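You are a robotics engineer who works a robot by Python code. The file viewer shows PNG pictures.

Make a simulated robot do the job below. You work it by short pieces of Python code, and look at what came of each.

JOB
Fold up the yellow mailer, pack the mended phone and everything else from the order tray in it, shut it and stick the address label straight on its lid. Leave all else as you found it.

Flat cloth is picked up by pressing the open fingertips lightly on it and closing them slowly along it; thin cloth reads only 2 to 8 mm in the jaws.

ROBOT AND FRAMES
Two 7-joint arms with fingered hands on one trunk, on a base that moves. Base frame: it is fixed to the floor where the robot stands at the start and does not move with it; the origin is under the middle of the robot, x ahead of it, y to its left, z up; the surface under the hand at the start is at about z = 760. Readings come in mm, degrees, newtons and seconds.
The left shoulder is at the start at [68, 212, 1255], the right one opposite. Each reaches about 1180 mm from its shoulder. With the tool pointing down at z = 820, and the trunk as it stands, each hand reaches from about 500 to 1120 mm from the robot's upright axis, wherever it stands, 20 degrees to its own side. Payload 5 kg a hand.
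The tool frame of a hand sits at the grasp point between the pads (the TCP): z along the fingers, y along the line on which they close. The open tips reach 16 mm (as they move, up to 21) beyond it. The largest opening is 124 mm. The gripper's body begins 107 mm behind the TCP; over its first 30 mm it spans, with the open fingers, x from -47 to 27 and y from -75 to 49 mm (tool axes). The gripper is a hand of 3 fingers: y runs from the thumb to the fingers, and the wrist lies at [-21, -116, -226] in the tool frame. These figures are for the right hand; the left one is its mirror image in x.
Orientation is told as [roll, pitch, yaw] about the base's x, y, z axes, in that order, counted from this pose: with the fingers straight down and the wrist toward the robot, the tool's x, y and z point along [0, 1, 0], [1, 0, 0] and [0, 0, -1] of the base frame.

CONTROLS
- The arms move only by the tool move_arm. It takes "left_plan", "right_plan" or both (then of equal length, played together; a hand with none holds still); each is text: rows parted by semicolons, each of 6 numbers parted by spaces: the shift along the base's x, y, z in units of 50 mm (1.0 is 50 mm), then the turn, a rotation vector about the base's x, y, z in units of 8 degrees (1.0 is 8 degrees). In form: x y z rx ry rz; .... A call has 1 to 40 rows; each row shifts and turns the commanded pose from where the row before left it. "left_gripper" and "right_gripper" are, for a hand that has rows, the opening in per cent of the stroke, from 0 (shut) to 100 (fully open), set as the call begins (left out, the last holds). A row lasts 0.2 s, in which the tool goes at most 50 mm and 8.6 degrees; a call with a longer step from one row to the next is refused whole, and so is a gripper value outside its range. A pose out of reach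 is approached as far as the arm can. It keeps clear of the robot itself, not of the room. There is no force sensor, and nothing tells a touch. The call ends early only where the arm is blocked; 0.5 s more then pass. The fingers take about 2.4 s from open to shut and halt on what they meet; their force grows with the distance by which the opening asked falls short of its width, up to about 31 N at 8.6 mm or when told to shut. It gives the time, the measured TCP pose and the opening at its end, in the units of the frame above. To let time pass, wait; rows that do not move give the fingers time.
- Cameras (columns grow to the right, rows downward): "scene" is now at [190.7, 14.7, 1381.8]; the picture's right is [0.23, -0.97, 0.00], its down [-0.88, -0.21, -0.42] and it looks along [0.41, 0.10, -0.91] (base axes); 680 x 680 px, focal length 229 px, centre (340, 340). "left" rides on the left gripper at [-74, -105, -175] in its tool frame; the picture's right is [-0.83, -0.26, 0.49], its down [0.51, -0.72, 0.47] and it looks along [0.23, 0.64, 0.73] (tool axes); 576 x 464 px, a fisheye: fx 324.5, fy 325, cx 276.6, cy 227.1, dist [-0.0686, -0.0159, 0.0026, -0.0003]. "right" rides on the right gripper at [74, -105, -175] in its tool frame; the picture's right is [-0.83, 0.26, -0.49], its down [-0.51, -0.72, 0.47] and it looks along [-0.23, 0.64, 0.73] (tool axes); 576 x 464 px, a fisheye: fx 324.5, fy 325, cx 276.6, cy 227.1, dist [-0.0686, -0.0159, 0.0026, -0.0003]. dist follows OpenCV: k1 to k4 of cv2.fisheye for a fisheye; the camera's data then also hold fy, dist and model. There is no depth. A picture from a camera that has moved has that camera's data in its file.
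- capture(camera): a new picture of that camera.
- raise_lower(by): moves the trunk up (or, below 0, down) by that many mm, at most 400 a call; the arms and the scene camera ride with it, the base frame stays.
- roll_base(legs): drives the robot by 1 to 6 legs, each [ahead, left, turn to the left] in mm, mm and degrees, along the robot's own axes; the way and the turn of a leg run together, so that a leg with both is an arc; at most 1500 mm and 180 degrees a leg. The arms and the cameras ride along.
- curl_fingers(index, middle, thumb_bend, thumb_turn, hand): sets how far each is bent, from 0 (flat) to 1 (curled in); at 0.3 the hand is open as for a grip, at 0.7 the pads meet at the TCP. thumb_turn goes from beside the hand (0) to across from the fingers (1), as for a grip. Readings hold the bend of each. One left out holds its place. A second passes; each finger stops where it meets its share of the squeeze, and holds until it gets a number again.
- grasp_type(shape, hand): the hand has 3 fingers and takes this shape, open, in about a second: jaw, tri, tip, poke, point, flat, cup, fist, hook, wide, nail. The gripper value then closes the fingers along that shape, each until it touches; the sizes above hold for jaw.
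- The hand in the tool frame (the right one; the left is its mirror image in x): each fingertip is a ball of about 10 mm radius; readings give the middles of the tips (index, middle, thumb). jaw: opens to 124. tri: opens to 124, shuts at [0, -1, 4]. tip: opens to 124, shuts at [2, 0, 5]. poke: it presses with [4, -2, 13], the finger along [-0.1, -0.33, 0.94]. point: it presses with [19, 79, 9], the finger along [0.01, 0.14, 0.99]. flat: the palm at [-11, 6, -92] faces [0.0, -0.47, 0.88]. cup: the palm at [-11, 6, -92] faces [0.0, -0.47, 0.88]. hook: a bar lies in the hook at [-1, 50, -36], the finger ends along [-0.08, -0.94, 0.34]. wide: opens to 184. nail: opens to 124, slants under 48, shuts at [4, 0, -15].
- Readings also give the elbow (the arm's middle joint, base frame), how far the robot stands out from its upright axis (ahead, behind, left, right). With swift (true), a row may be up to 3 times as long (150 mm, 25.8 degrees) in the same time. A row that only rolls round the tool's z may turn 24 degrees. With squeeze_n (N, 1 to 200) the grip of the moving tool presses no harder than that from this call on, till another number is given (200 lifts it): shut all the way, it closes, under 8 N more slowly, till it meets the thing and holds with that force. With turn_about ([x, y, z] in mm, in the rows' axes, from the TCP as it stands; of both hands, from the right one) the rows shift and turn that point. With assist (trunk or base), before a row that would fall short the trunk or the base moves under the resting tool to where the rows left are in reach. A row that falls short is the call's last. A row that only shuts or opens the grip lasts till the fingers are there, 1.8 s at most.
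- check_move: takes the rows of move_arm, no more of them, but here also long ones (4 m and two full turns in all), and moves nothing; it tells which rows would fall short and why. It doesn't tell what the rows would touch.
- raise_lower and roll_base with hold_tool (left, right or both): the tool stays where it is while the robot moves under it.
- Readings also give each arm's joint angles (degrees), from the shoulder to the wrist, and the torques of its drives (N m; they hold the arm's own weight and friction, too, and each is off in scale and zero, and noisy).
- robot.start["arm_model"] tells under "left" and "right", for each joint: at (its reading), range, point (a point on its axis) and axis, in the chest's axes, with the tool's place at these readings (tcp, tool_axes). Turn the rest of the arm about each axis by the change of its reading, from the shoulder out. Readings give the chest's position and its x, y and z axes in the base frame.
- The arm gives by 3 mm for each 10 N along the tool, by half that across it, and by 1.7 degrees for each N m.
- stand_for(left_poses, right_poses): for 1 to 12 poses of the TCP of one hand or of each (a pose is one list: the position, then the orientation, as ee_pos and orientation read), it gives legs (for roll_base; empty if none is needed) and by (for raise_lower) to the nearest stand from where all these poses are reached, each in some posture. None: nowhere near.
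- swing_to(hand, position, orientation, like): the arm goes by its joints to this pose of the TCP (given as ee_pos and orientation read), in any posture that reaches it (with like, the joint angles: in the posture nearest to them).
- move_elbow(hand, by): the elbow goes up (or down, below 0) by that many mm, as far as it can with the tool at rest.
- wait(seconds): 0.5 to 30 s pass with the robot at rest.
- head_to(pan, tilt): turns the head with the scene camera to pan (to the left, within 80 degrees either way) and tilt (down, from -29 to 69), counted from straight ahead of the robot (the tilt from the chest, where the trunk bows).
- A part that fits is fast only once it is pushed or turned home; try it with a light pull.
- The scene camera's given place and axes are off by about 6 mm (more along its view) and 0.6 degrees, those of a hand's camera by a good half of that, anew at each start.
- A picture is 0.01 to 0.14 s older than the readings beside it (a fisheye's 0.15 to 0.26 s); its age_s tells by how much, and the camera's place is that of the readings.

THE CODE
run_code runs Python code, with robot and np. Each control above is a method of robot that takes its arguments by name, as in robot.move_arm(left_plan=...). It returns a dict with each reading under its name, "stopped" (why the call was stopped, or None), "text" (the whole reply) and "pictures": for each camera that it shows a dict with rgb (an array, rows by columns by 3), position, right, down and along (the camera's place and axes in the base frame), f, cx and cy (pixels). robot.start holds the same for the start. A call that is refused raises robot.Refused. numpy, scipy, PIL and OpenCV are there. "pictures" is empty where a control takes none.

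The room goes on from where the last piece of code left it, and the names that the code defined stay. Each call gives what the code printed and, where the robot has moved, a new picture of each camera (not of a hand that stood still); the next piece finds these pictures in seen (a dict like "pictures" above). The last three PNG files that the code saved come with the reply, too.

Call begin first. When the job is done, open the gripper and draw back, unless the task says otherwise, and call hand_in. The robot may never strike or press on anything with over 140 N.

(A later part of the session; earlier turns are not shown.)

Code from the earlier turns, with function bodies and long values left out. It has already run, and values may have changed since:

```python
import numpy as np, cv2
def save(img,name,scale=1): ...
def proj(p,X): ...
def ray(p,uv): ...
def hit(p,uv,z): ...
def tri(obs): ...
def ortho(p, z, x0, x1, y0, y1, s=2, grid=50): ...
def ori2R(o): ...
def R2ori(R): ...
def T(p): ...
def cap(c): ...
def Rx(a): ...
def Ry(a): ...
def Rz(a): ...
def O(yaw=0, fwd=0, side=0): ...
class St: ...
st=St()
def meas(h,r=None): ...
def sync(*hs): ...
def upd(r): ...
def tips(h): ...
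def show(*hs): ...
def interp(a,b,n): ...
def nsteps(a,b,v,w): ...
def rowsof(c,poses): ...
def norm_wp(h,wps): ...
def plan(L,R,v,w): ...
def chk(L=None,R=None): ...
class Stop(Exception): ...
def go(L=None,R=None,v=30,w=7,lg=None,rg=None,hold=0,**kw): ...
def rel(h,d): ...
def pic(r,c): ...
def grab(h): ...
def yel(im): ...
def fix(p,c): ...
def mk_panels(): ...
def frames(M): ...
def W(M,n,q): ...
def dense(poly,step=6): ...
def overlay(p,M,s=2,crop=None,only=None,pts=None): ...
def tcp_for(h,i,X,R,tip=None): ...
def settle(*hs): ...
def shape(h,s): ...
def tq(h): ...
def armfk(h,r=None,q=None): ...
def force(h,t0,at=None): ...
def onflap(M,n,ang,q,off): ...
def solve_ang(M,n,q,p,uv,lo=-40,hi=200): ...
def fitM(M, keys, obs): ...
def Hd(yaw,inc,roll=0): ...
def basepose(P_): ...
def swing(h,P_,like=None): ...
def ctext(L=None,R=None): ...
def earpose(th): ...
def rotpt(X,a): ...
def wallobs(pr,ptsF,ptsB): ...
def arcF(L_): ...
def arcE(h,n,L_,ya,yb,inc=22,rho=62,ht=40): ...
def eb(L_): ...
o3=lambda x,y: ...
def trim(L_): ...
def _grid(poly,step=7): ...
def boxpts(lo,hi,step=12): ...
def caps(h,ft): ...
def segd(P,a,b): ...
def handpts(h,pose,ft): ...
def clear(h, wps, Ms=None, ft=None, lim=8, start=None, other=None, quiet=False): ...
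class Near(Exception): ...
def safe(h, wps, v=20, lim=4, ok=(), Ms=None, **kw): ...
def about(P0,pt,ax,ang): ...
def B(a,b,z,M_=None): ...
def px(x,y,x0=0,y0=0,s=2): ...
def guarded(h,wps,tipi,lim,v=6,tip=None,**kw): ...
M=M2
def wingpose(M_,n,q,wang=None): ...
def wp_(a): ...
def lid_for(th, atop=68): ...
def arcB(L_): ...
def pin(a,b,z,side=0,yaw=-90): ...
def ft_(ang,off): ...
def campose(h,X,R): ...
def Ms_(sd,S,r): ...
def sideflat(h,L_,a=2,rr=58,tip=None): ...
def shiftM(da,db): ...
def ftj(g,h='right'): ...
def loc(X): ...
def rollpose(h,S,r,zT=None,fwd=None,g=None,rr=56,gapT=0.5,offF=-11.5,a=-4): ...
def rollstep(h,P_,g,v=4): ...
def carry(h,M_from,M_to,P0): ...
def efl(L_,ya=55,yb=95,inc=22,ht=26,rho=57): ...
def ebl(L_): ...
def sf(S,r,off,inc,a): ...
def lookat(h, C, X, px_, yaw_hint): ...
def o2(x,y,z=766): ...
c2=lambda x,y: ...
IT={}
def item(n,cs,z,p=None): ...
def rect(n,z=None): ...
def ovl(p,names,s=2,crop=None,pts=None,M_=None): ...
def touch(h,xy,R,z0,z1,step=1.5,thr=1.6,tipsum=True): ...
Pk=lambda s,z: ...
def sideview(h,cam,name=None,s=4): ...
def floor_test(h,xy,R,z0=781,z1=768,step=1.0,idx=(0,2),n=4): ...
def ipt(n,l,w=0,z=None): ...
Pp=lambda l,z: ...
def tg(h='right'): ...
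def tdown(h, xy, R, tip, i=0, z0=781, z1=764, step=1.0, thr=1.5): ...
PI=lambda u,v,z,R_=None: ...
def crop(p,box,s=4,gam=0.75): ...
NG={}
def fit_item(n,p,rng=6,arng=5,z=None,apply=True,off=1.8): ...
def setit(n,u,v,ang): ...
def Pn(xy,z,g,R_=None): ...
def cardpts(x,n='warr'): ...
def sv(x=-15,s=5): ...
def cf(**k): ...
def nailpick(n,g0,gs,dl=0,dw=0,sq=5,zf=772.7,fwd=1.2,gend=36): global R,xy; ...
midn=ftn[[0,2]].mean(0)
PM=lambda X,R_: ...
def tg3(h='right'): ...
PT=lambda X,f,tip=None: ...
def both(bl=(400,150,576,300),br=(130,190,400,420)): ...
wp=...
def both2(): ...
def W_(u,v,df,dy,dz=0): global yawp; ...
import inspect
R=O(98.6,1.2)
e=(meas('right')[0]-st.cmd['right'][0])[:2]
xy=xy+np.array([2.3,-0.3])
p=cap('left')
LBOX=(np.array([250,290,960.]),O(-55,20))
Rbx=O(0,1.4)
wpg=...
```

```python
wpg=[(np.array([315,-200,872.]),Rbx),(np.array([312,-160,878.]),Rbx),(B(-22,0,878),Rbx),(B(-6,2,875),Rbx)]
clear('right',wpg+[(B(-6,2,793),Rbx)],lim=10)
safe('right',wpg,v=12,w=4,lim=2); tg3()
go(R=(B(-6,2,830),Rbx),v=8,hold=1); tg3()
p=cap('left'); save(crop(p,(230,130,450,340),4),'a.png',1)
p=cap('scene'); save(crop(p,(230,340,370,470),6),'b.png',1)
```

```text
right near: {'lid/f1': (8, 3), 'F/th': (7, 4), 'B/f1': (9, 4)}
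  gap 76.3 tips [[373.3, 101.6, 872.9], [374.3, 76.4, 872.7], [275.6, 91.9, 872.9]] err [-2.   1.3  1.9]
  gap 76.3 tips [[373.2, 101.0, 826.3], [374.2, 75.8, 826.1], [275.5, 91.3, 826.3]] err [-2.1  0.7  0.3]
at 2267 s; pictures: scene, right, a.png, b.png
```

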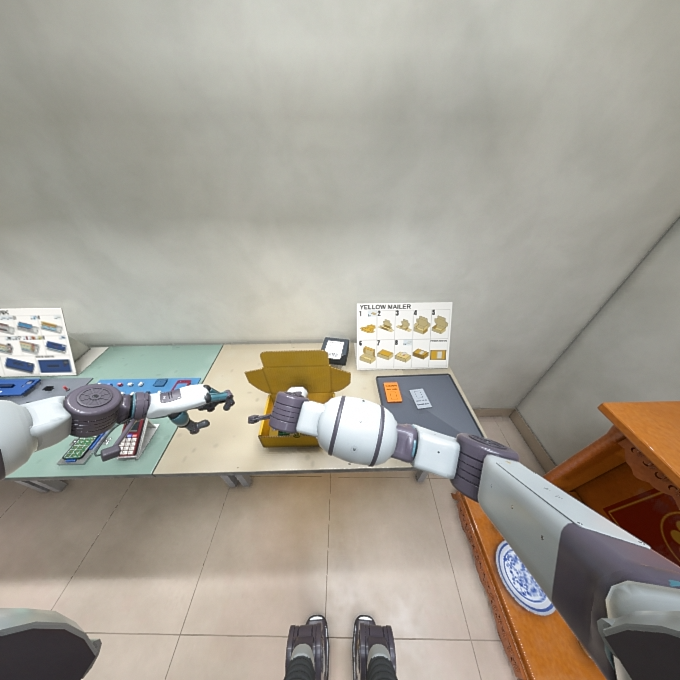

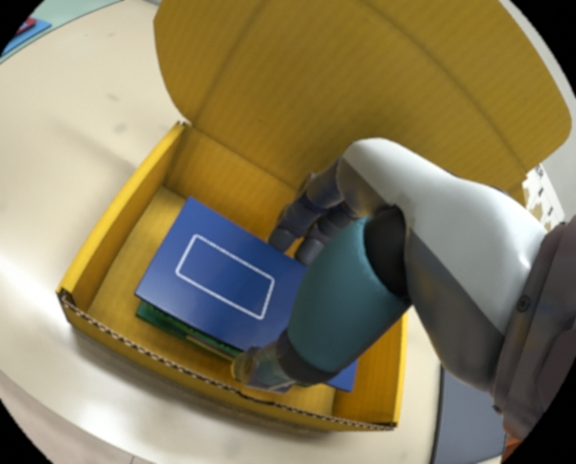

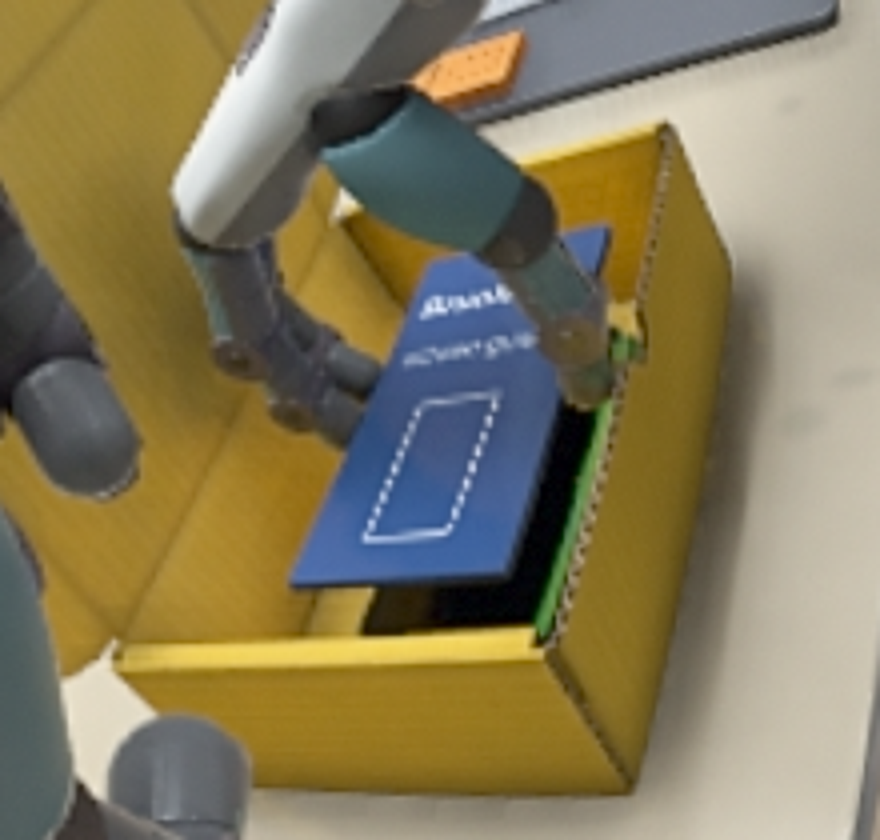

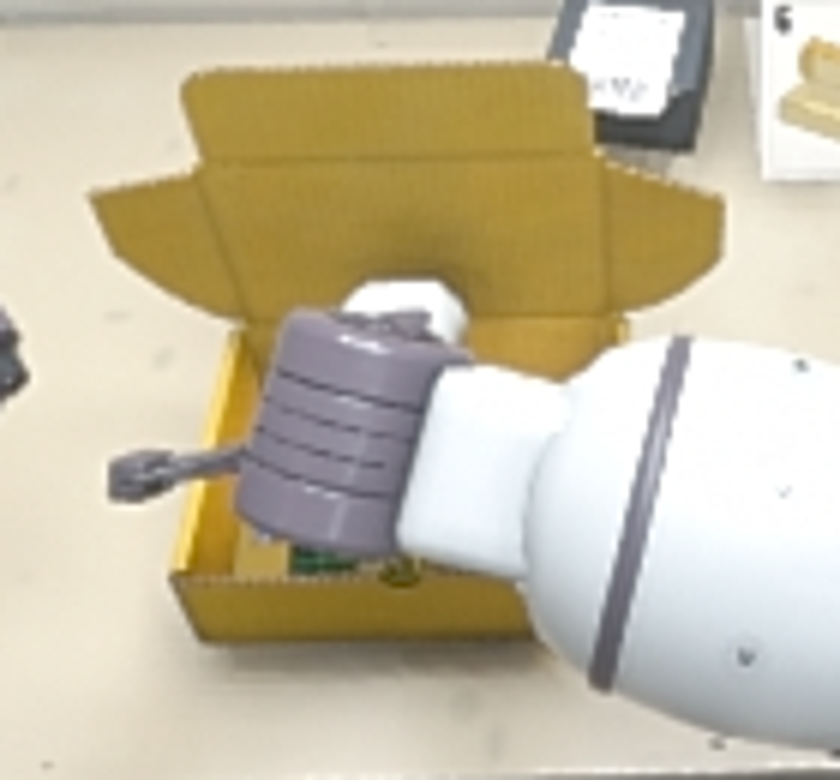

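```python
go(R=(B(0,2,812),Rbx),v=5,hold=1); tg3()
for z in (802,797,794.5,793): go(R=(B(0,2,z),Rbx),v=2.5,hold=1); print(z,end=''); tg3()
p=cap('right'); save(crop(p,(100,150,400,420),3),'a.png',1)
go(R=rel('right',[0,0,0]),rg=70,hold=5); tg3()
go(R=(B(-1,2,812),Rbx),v=4,hold=0); tg3()
go(R=(B(-4,2,870),Rbx),v=10,hold=0); 
p=cap('left'); save(crop(p,(230,130,450,340),4),'b.png',1)
```

```text
gap 76.3 tips [[379.1, 102.0, 808.6], [380.1, 76.8, 808.4], [281.4, 92.4, 808.6]] err [-2.2  1.8  0.6]
802  gap 76.3 tips [[377.1, 101.5, 800.0], [378.1, 76.3, 799.8], [279.4, 91.9, 800.0]] err [-4.2  1.3  2. ]
797  gap 76.3 tips [[378.2, 101.8, 793.6], [379.1, 76.6, 793.4], [280.5, 92.2, 793.6]] err [-3.1  1.6  0.6]
794.5  gap 76.3 tips [[376.9, 101.3, 792.7], [377.9, 76.1, 792.5], [279.2, 91.7, 792.7]] err [-4.4  1.   2.2]
793  gap 76.5 tips [[378.1, 101.6, 790.8], [379.1, 76.4, 790.6], [280.4, 92.0, 790.8]] err [-3.2  1.4  1.8]
  gap 85.6 tips [[385.8, 101.0, 790.2], [385.6, 75.8, 790.5], [277.6, 91.9, 789.9]] err [-3.2  1.3  1.3]
  gap 85.9 tips [[385.3, 101.7, 810.3], [385.2, 76.5, 810.8], [277.1, 92.7, 809.7]] err [-2.7  2.1  2.3]
at 2276 s; pictures: scene, right, a.png, b.png
```

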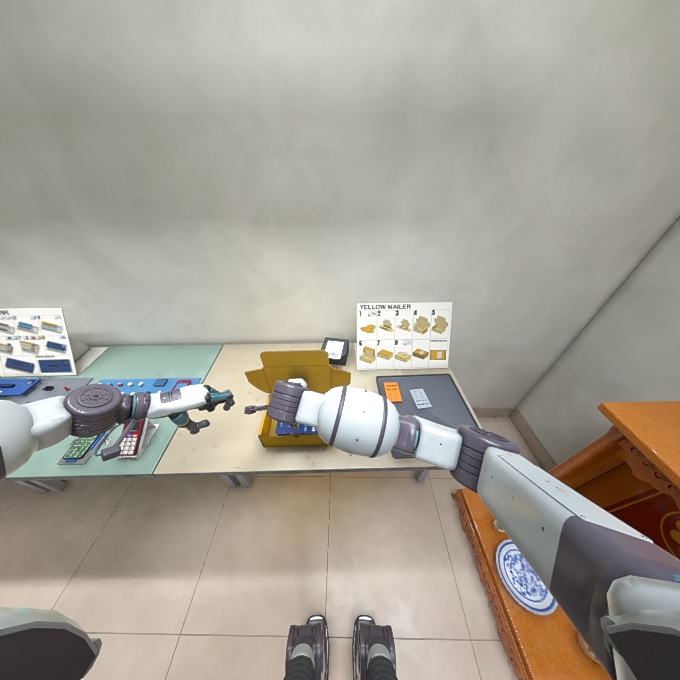

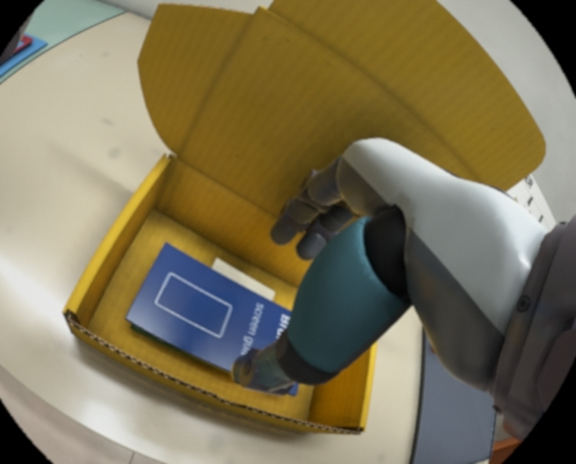

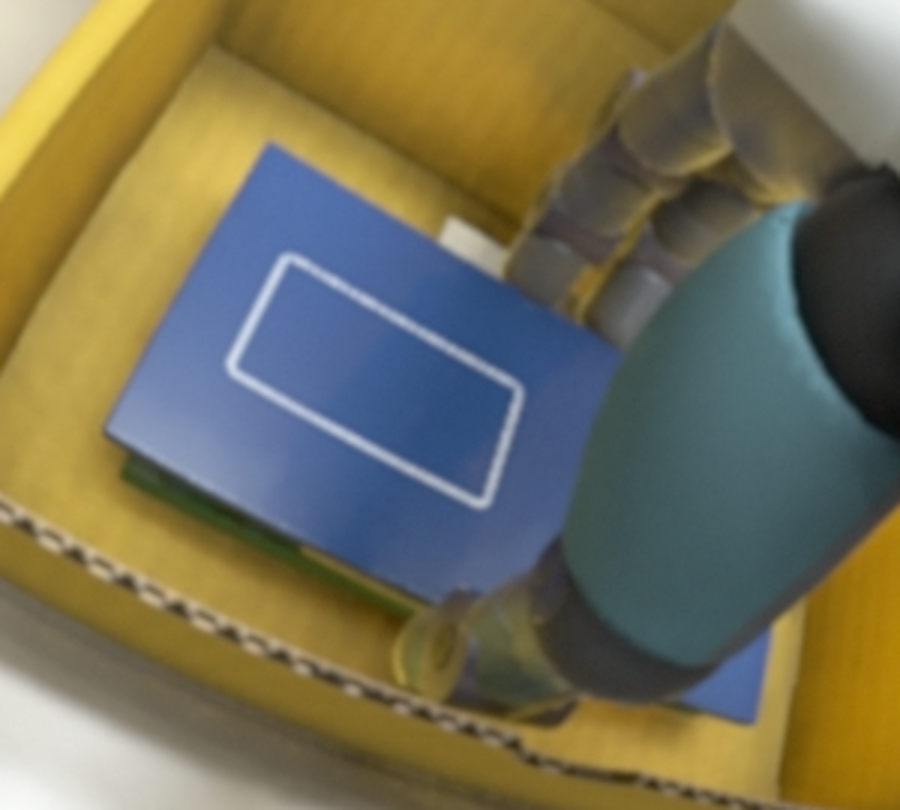

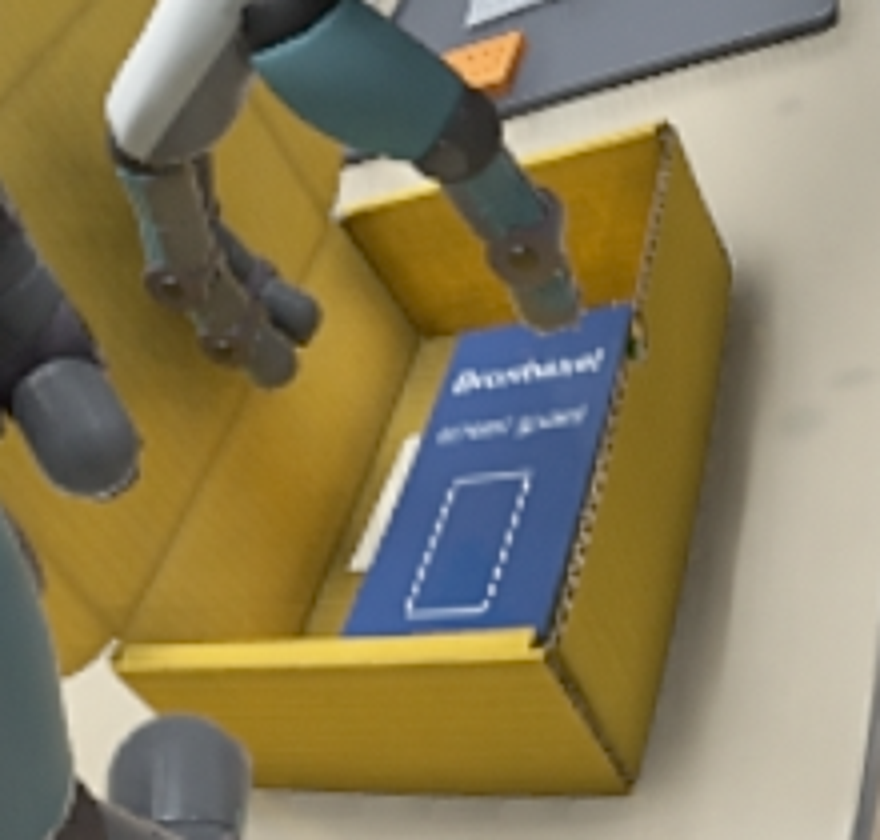

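```python
safe('right',[(B(-22,0,880),Rbx),(np.array([312,-160,880.]),Rbx),(np.array([330,-260,850.]),O(15,1.3)),(np.array([420,-360,840.]),O(85,1.2)),(np.array([455,-374,835.]),O(98,1.2))],v=25,lim=2)
shape('right','nail'); sync('right')
go(R=rel('right',[0,0,0]),rg=47,squeeze_n=200,hold=8); tg3()
p=cap('right'); fit_item('bag',p,rng=6,arng=4,apply=True); save(ovl(p,['bag','cable'],s=2),'a.png',1)
p=cap('scene'); save(ovl(p,['bag','cable'],s=6,crop=(360,350,500,470)),'b.png',1)
print(IT, NG.keys())
```

```text
gap 58.2 tips [[446.4, -334.6, 840.6], [465.8, -375.7, 891.6], [456.6, -412.2, 839.8]] err [-0.1  0.   0. ]
bag -> [ 447.2 -376.2    7.7] shift [ 1.6 -2.4 -0.7] score 11.19
{'guard': {'c': array([ 444.2, -377.5]), 'L': 166.0, 'W': 82.0, 'ang': 8.579067461786387, 'z': 773.5}, 'bag': {'c': array([ 447.2, -376.2]), 'L': np.float64(90.96256340627906), 'W': np.float64(59.129005926462966), 'ang': 7.690655567626633, 'z': 770}, 'cable': {'c': array([ 477.6, -265.6]), 'L': 93.0, 'W': 58.0, 'ang': 1.8726294013004665, 'z': 778.5}} dict_keys([52, 50, 48, 46, 44, 42, 40, 38, 47, 45, 43, 41, 39, 49, 51, 60, 58, 56, 54, 59, 57, 55, 53])
at 2286 s; pictures: scene, right, a.png, b.png
```

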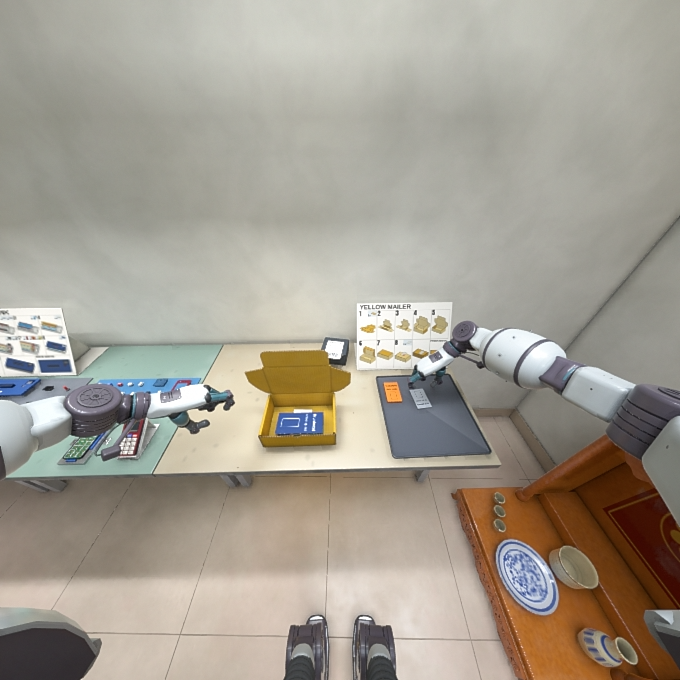

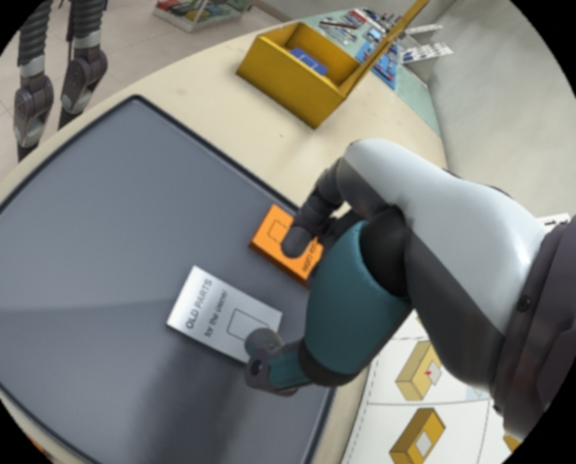

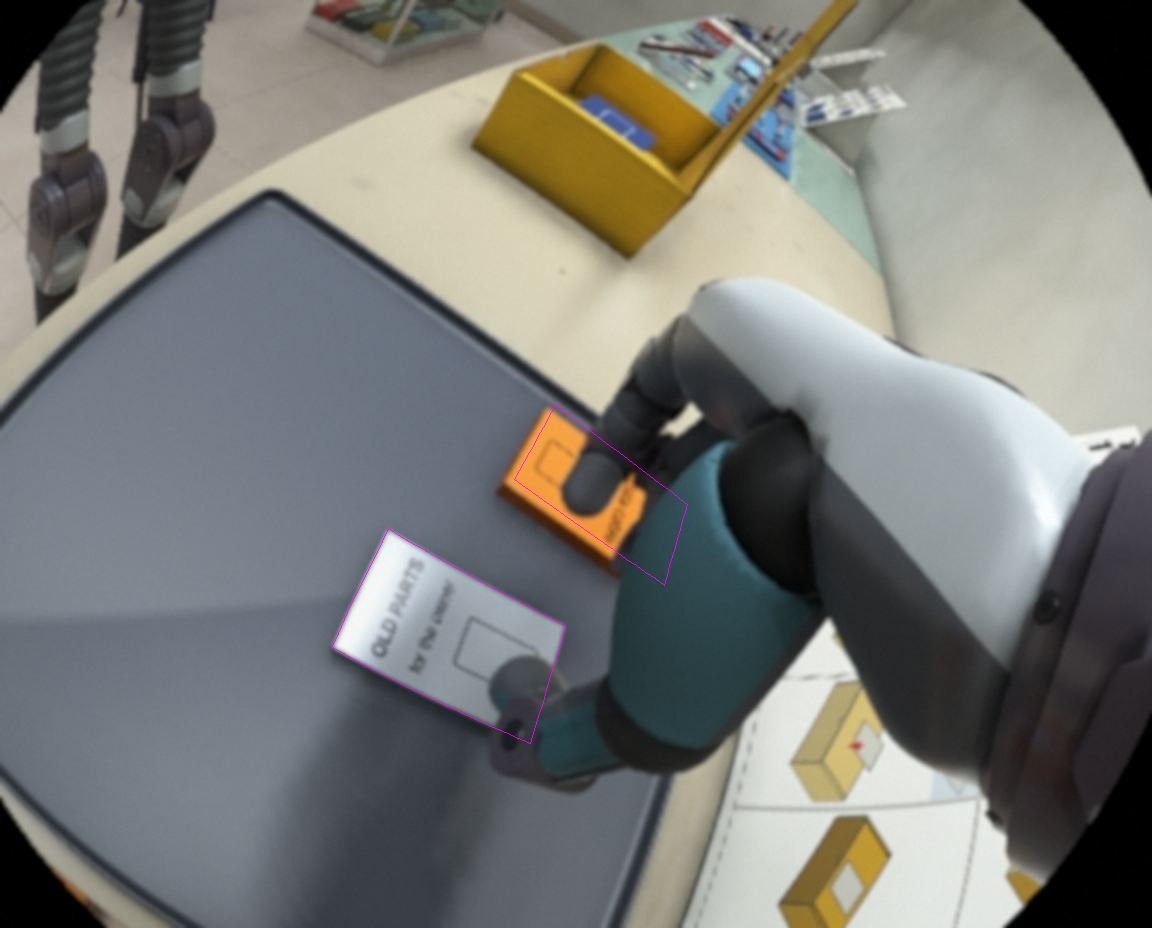

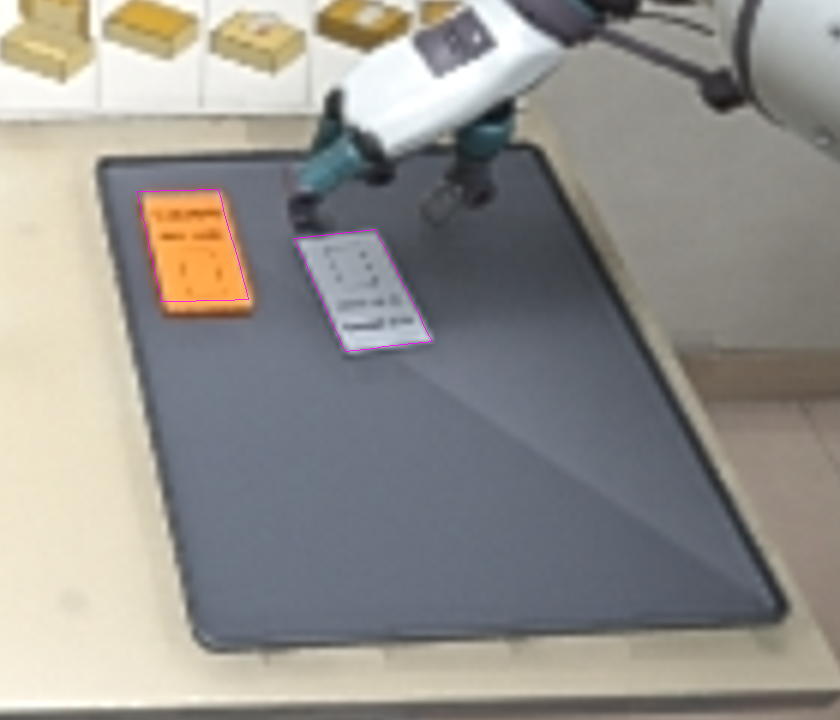

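```python
nailpick('bag',47,(44,42),dl=-1.0,zf=773.5,gend=30,sq=6)
go(R=rel('right',[0,0,8]),v=2,hold=1); tg()
go(R=rel('right',[0,0,14]),v=4,hold=1); tg()
p=cap('right'); save(ovl(p,['bag'],s=3,crop=(120,180,400,440)),'a.png',1)
p=cap('left'); save(crop(p,(300,60,460,180),5),'b.png',1)
```

```text
gap 58.2 tips [[441.6, -339.8, 791.5], [452.6, -417.4, 791.6]] err [ 0.4 -2.   2.8]
bag -> [ 447.8 -375.3    7.7] shift [ 0.6  0.9 -0. ] score 8.9
780  gap 58.2 tips [[440.1, -337.3, 780.8], [451.1, -414.8, 780.9]] err [-0.9 -0.8  2.1]
776  gap 58.2 tips [[439.7, -337.9, 777.5], [450.7, -415.5, 777.6]] err [-1.2 -1.4  2.8]
773.5  gap 58.2 tips [[441.7, -336.8, 775.4], [452.7, -414.3, 775.6]] err [ 0.7 -0.3  3.3]
g 44  gap 54.7 tips [[438.5, -338.6, 776.0], [448.6, -410.8, 777.1]] err [-1.6  0.1  2.8]
g 42  gap 53.1 tips [[439.9, -340.7, 774.8], [450.0, -411.1, 775.3]] err [-1.7 -0.9  3. ]
  gap 53.1 tips [[440.0, -340.6, 774.8], [450.2, -411.0, 775.3]] err [-1.6 -0.8  3. ]
  gap 52.4 tips [[439.6, -341.4, 783.3], [450.6, -409.9, 785.2]] err [-0.1 -0.5  3.2]
  gap 51.8 tips [[440.0, -342.1, 797.2], [450.1, -410.8, 798.7]] err [ 0.3 -1.3  3.1]
at 2296 s; pictures: scene, right, a.png, b.png
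```

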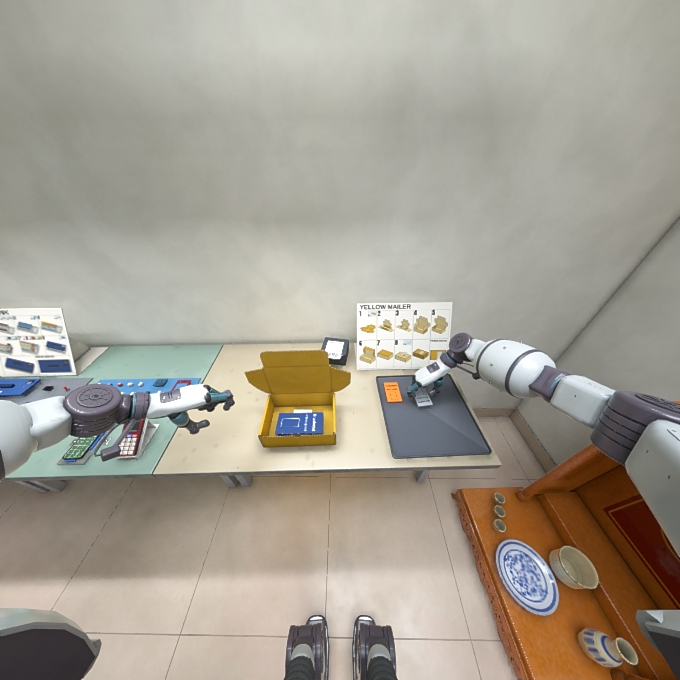

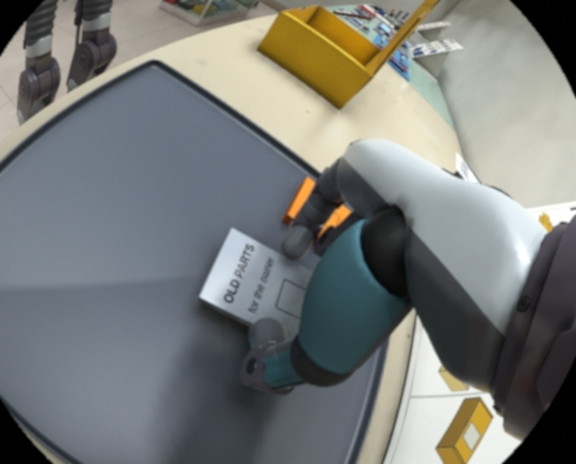

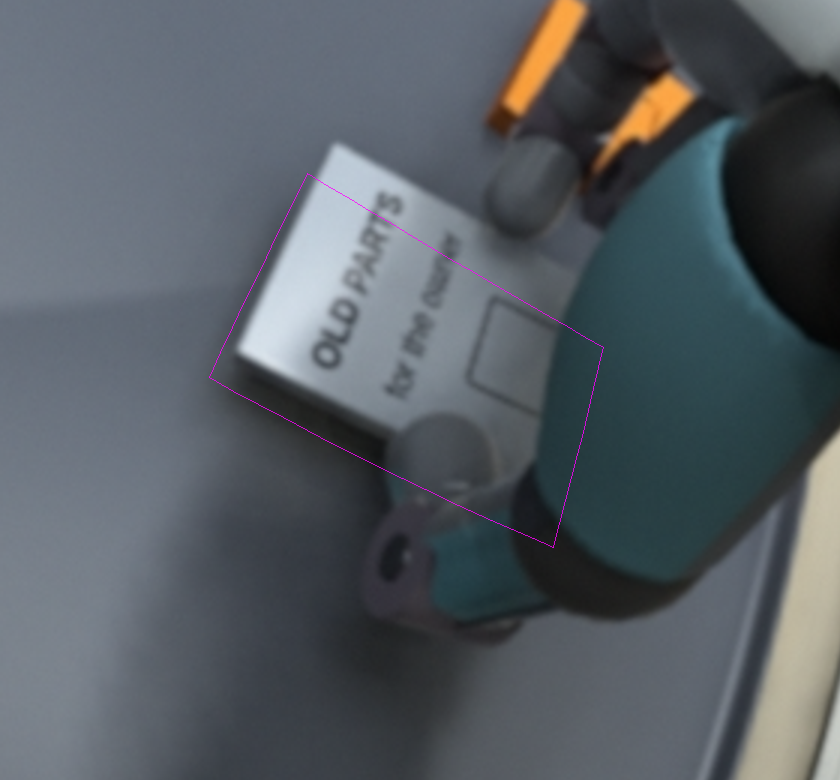

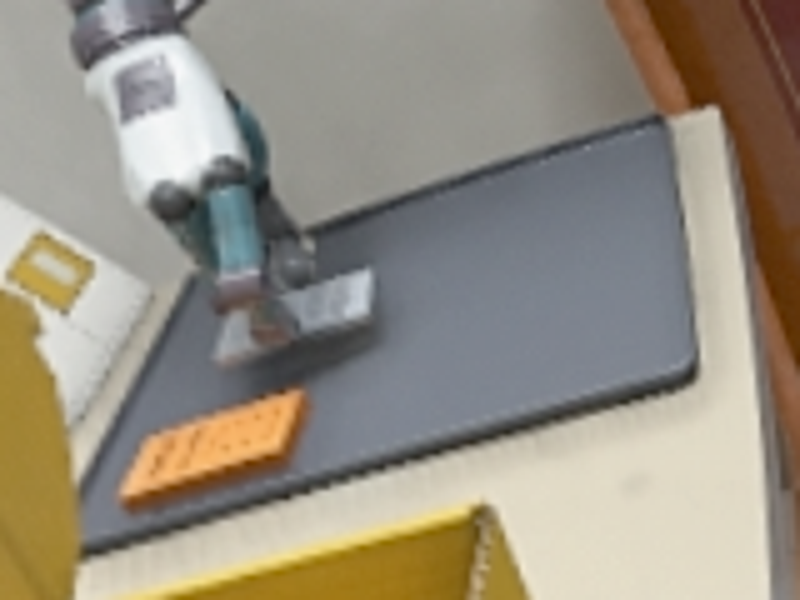

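```python
pr=cap('right'); pl=cap('left')
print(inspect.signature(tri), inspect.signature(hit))
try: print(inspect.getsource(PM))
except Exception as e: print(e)
print(midn, np.array(st.r['right_fingertips']))
a1=px(335,143,120,180,3); a2=px(237,350,120,180,3)
for z in (780,785,790,795):
    A=hit(pr,a1,z); Bq=hit(pr,a2,z); print(z,A,Bq,np.linalg.norm(A-Bq))
for z in (780,785,790,795):
    print(z,[hit(pl,px(*q,300,60,5),z).round(1) for q in ((372,268),(376,315),(215,355))])
Rb=O(90,1.2,-4)
ft=np.array(st.r['right_fingertips']); midn=(ft[0]+ft[2])/2
for b in (-35,0,35):
    clear('right',[PM(B(-5,b,882),Rb),PM(B(-5,b,803),Rb)],lim=12,start=PM(B(-5,0,882),Rb))
```

```text
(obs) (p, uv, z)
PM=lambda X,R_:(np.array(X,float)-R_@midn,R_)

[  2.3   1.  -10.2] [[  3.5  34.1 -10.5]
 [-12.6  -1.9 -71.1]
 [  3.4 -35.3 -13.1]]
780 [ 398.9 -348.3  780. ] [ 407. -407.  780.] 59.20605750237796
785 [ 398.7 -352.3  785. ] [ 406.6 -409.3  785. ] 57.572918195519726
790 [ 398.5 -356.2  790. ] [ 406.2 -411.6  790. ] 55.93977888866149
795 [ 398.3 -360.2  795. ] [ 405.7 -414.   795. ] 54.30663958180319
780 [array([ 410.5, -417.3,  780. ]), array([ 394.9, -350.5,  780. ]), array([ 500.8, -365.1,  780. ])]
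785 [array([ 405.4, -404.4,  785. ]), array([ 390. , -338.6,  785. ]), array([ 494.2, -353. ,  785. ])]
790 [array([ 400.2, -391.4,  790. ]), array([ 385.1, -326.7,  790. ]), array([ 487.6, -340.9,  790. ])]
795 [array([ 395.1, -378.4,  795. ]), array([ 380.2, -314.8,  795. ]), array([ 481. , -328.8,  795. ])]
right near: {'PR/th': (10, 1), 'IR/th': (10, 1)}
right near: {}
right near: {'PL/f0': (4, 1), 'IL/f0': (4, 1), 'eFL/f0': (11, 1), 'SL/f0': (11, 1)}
at 2296 s; pictures: none, as the robot has not moved
```

```python
R0=meas('right')[1]
ax=np.array([np.cos(np.radians(7.7)),np.sin(np.radians(7.7)),0.09]); axt=R0.T@ax
print('long axis under Rb',Rb@axt, O(90,1.2,0)@axt)
wps=[PM((420,-360,820),O(95,1.2)),PM((350,-330,840),Rb),PM((325,-200,885),Rb),PM(B(-8,0,887),Rb)]
safe('right',wps,v=12,w=4,lim=4); tg()
go(R=PM(B(-4,0,835),Rb),v=8,hold=1); tg()
p=cap('left'); save(crop(p,(230,130,450,340),4),'a.png',1)
```

```text
long axis under Rb [ 1.  -0.   0.2] [-0.1  1.   0.1]
  gap 51.3 tips [[297.2, 83.5, 889.9], [365.9, 94.2, 895.8]] err [-0.2  2.2  4.2]
  gap 51.3 tips [[301.3, 83.5, 838.7], [370.0, 94.2, 844.6]] err [-0.1  2.1  5. ]
at 2317 s; pictures: scene, right, a.png
```

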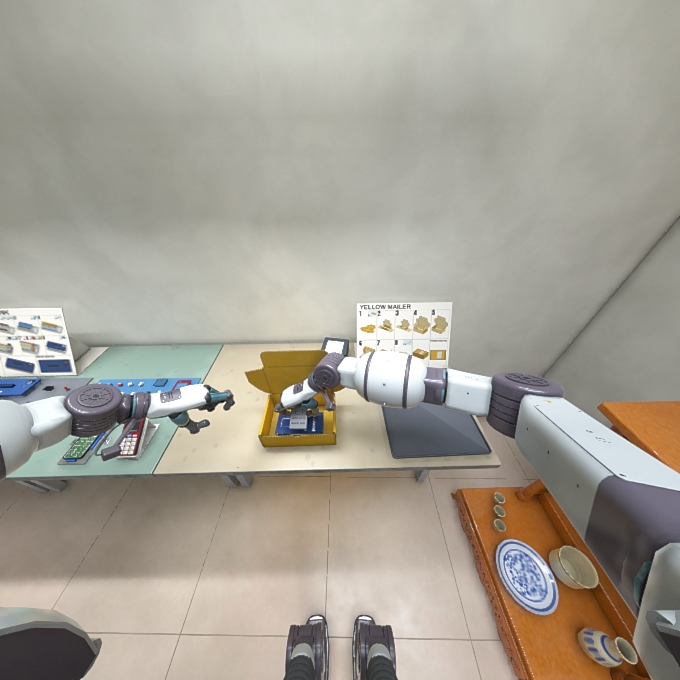

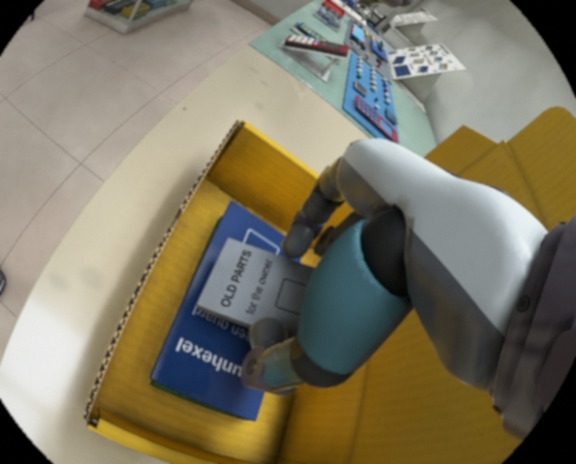

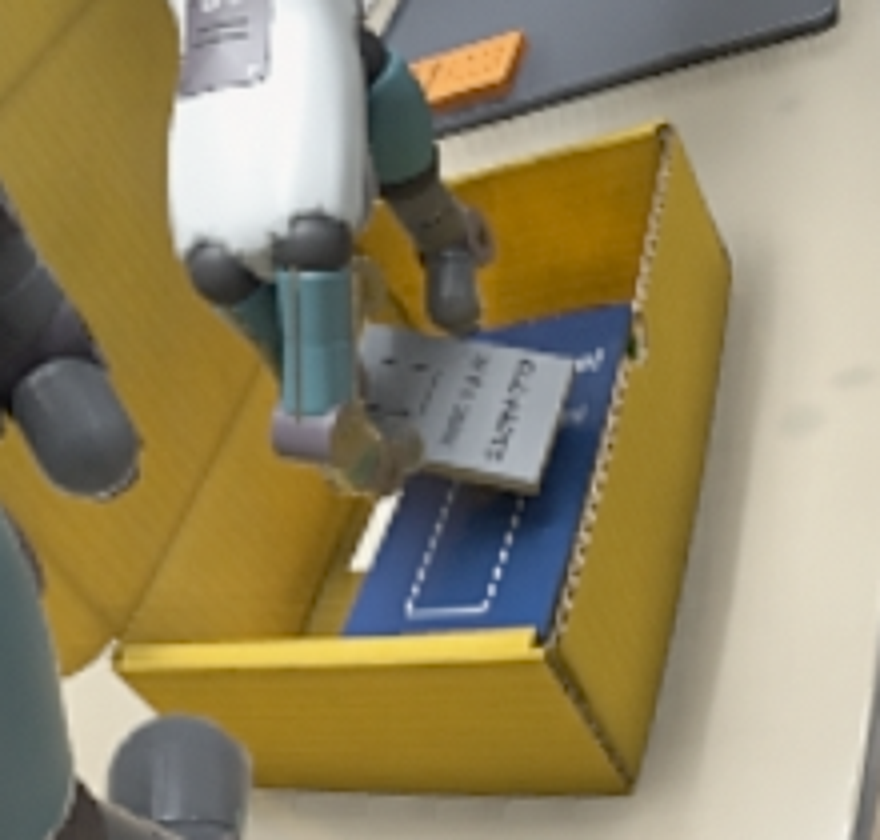

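```python
src=open('lib.py').read()
R0=np.array([[0,1,0],[1,0,0],[0,0,-1.]]).T
print(np.abs(O(90,1.2,-4)-Rb).max()); show('right')
Rb2=O(90,1.2,-1.5)
clear('right',[PM(B(-5,0,830),Rb2),PM(B(-5,0,803),Rb2)],lim=14)
pr=cap('right'); pl=cap('left')
print(tri([(pr,np.array([228,238.])),(pl,px(540,484,230,130,4))]), tri([(pr,np.array([196,304.])),(pl,px(575,360,230,130,4))]))
save(crop(pr,(150,190,350,400),4),'a.png',1)
```

```text
0.0
right pos [336.2  92.  828.5] err [-0.1  2.1  5. ] rerr [-0.3 -0.2  0.5] gap 51.3 tips [[332.0, 126.8, 841.1], [343.5, 89.0, 900.3], [332.5, 57.0, 841.8]] q [67.1, 23.5, -88.1, 91.6, 74.5, -44.2, -28.4] elb [ 163.2 -424.  1142.4]
right near: {'tuck/wrist': (10, 0)}
(array([293.4, 121.3, 811.5]), [array([-1.4, -0.2]), array([-0.7,  0. ])]) (array([293.3,  63.5, 812.5]), [array([0., 0.]), array([ 0., -0.])])
at 2317 s; pictures: a.png
```

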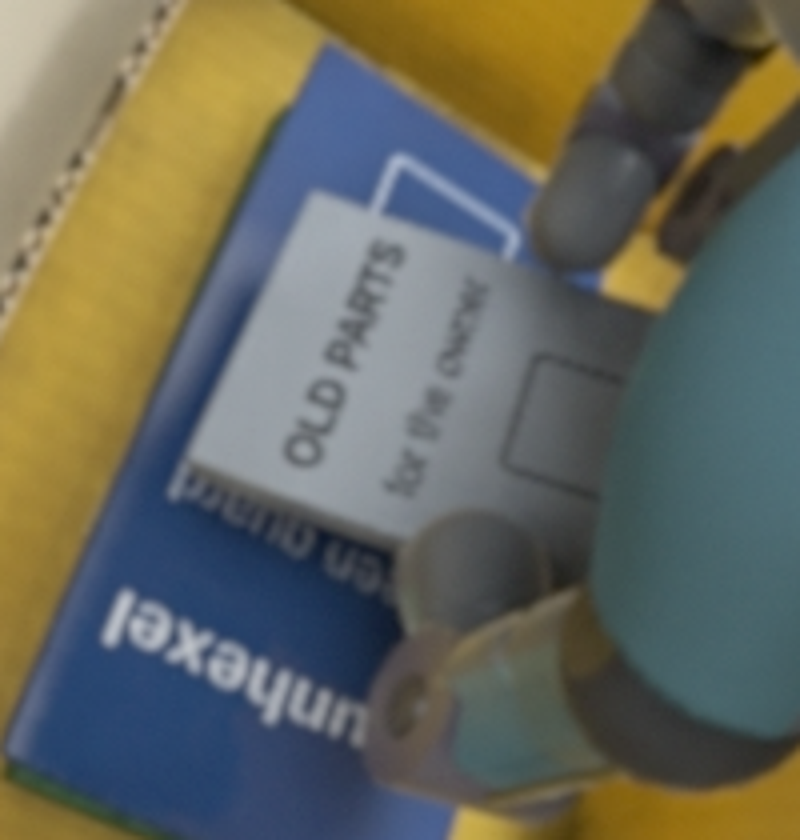

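```python
clear('right',[PM(B(-1,-2,830),Rb),PM(B(-1,-2,800),Rb)],lim=14)
for z in (825,815,808,803,800):
    go(R=PM(B(-1,-2,z),Rb),v=3,hold=1); print(z,end=''); tg()
pr=cap('right'); pl=cap('left')
save(crop(pr,(150,190,350,400),4),'a.png',1); save(crop(pl,(230,130,450,340),4),'b.png',1)
```

```text
right near: {}
825  gap 51.3 tips [[336.7, 123.9, 831.9], [337.3, 54.1, 832.6]] err [1.6 1.2 5.8]
815  gap 51.3 tips [[335.1, 124.3, 820.0], [335.7, 54.5, 820.7]] err [0.  1.6 3.9]
808  gap 51.3 tips [[335.6, 124.4, 814.0], [336.1, 54.6, 814.7]] err [0.5 1.7 4.9]
803  gap 50.9 tips [[335.2, 122.6, 807.1], [335.5, 53.9, 808.5]] err [-0.2  1.   3.7]
800  gap 50.7 tips [[335.4, 122.9, 805.1], [335.7, 54.2, 806.3]] err [0.1 1.3 4.6]
at 2321 s; pictures: scene, right, a.png, b.png
```

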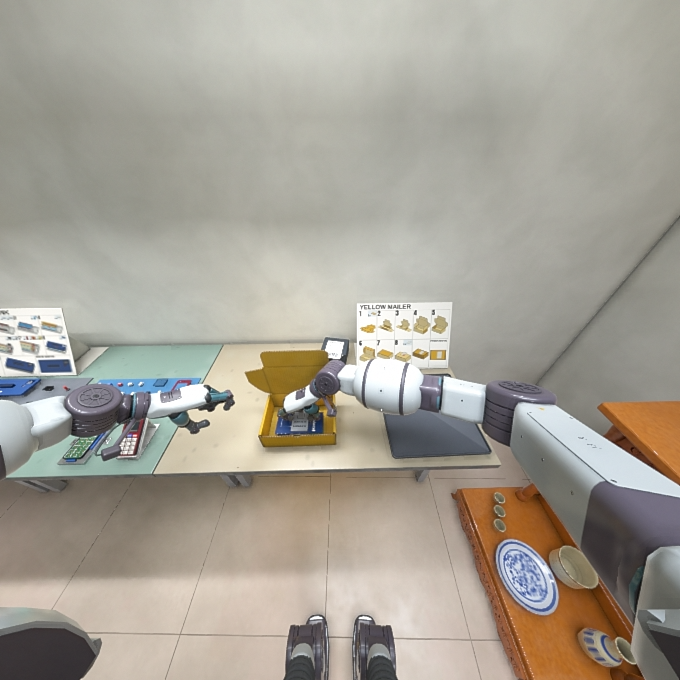

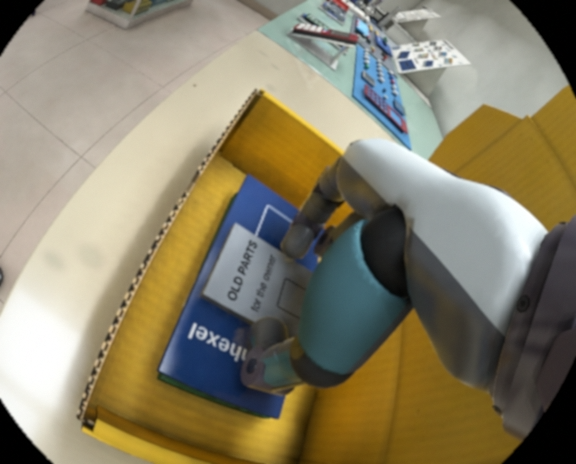

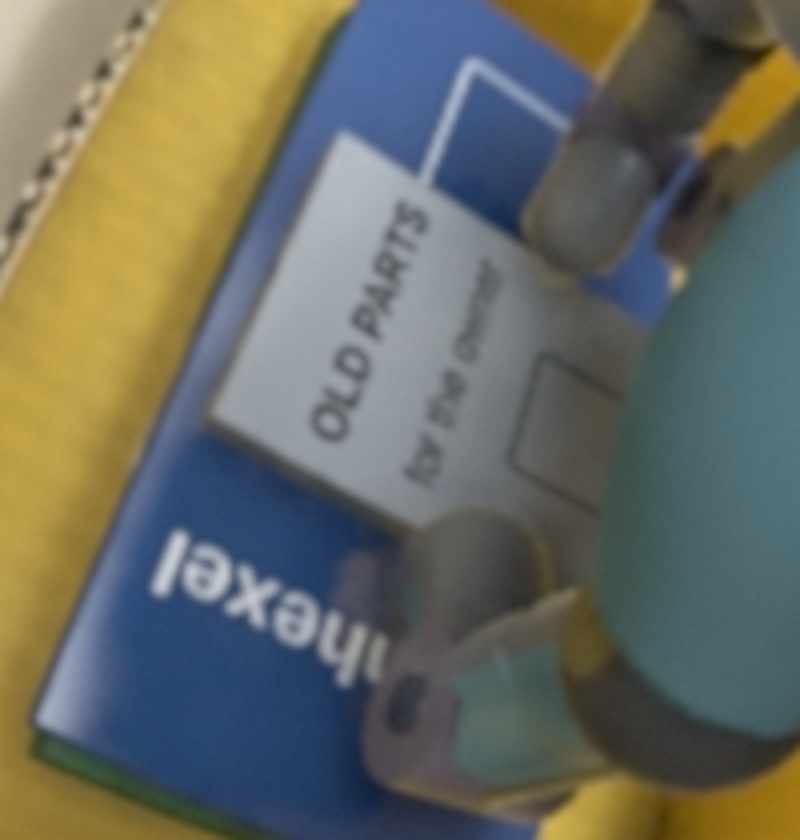

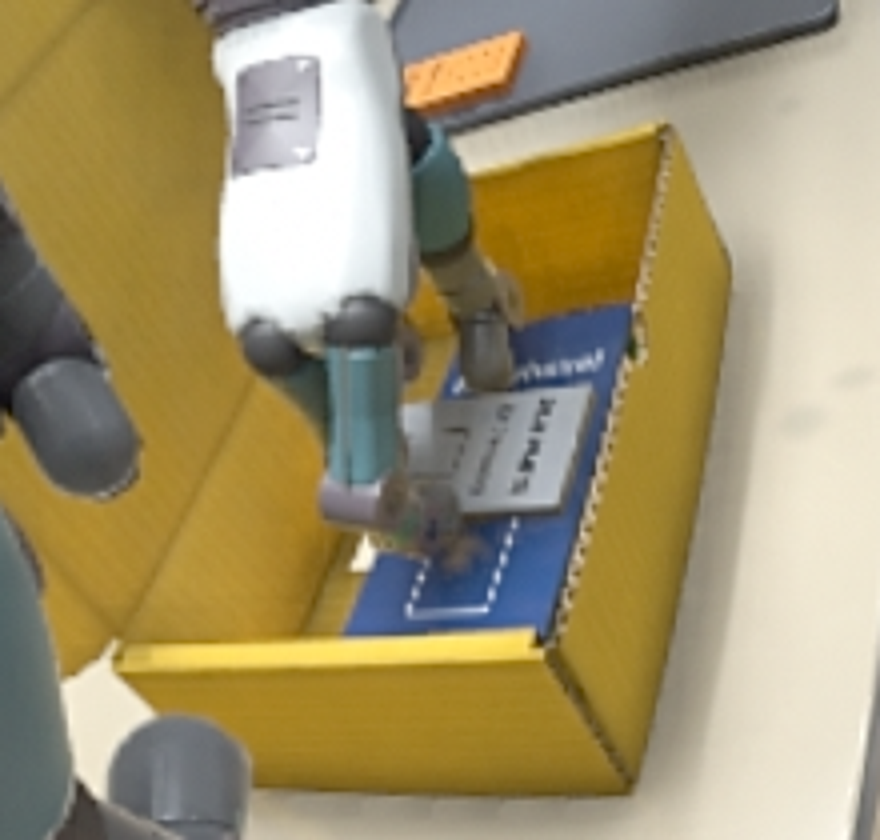

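```python
go(R=rel('right',[0,0,2.5]),rg=49,v=0.6,hold=3); tg()
go(R=rel('right',[0,0,20]),v=4,hold=0); tg()
go(R=PM(B(-8,0,890),Rb),v=12)
pl=cap('left'); save(crop(pl,(230,130,450,340),4),'b.png',1)
safe('right',[PM((330,-200,885),Rb),PM((460,-275,850),O(92,1.2))],v=25,lim=6)
shape('right','jaw'); sync('right')
go(R=rel('right',[0,0,0]),rg=62,squeeze_n=200,hold=8); tg3()
p=cap('right'); save(ovl(p,['cable'],s=2),'a.png',1)
p=cap('scene'); save(ovl(p,['cable'],s=4,crop=(240,340,500,470),M_=M),'c.png',1)
```

```text
gap 60.5 tips [[338.0, 130.1, 802.4], [337.7, 49.8, 803.7]] err [0.4 1.1 7.4]
  gap 61.0 tips [[338.5, 128.3, 822.1], [338.7, 48.2, 821.4]] err [0.4 1.1 5.9]
  gap 77.0 tips [[453.5, -226.9, 838.6], [478.2, -226.3, 839.3], [466.3, -323.6, 838.3]] err [-0.1 -0.1  0.1]
at 2336 s; pictures: scene, right, b.png, a.png, c.png
```

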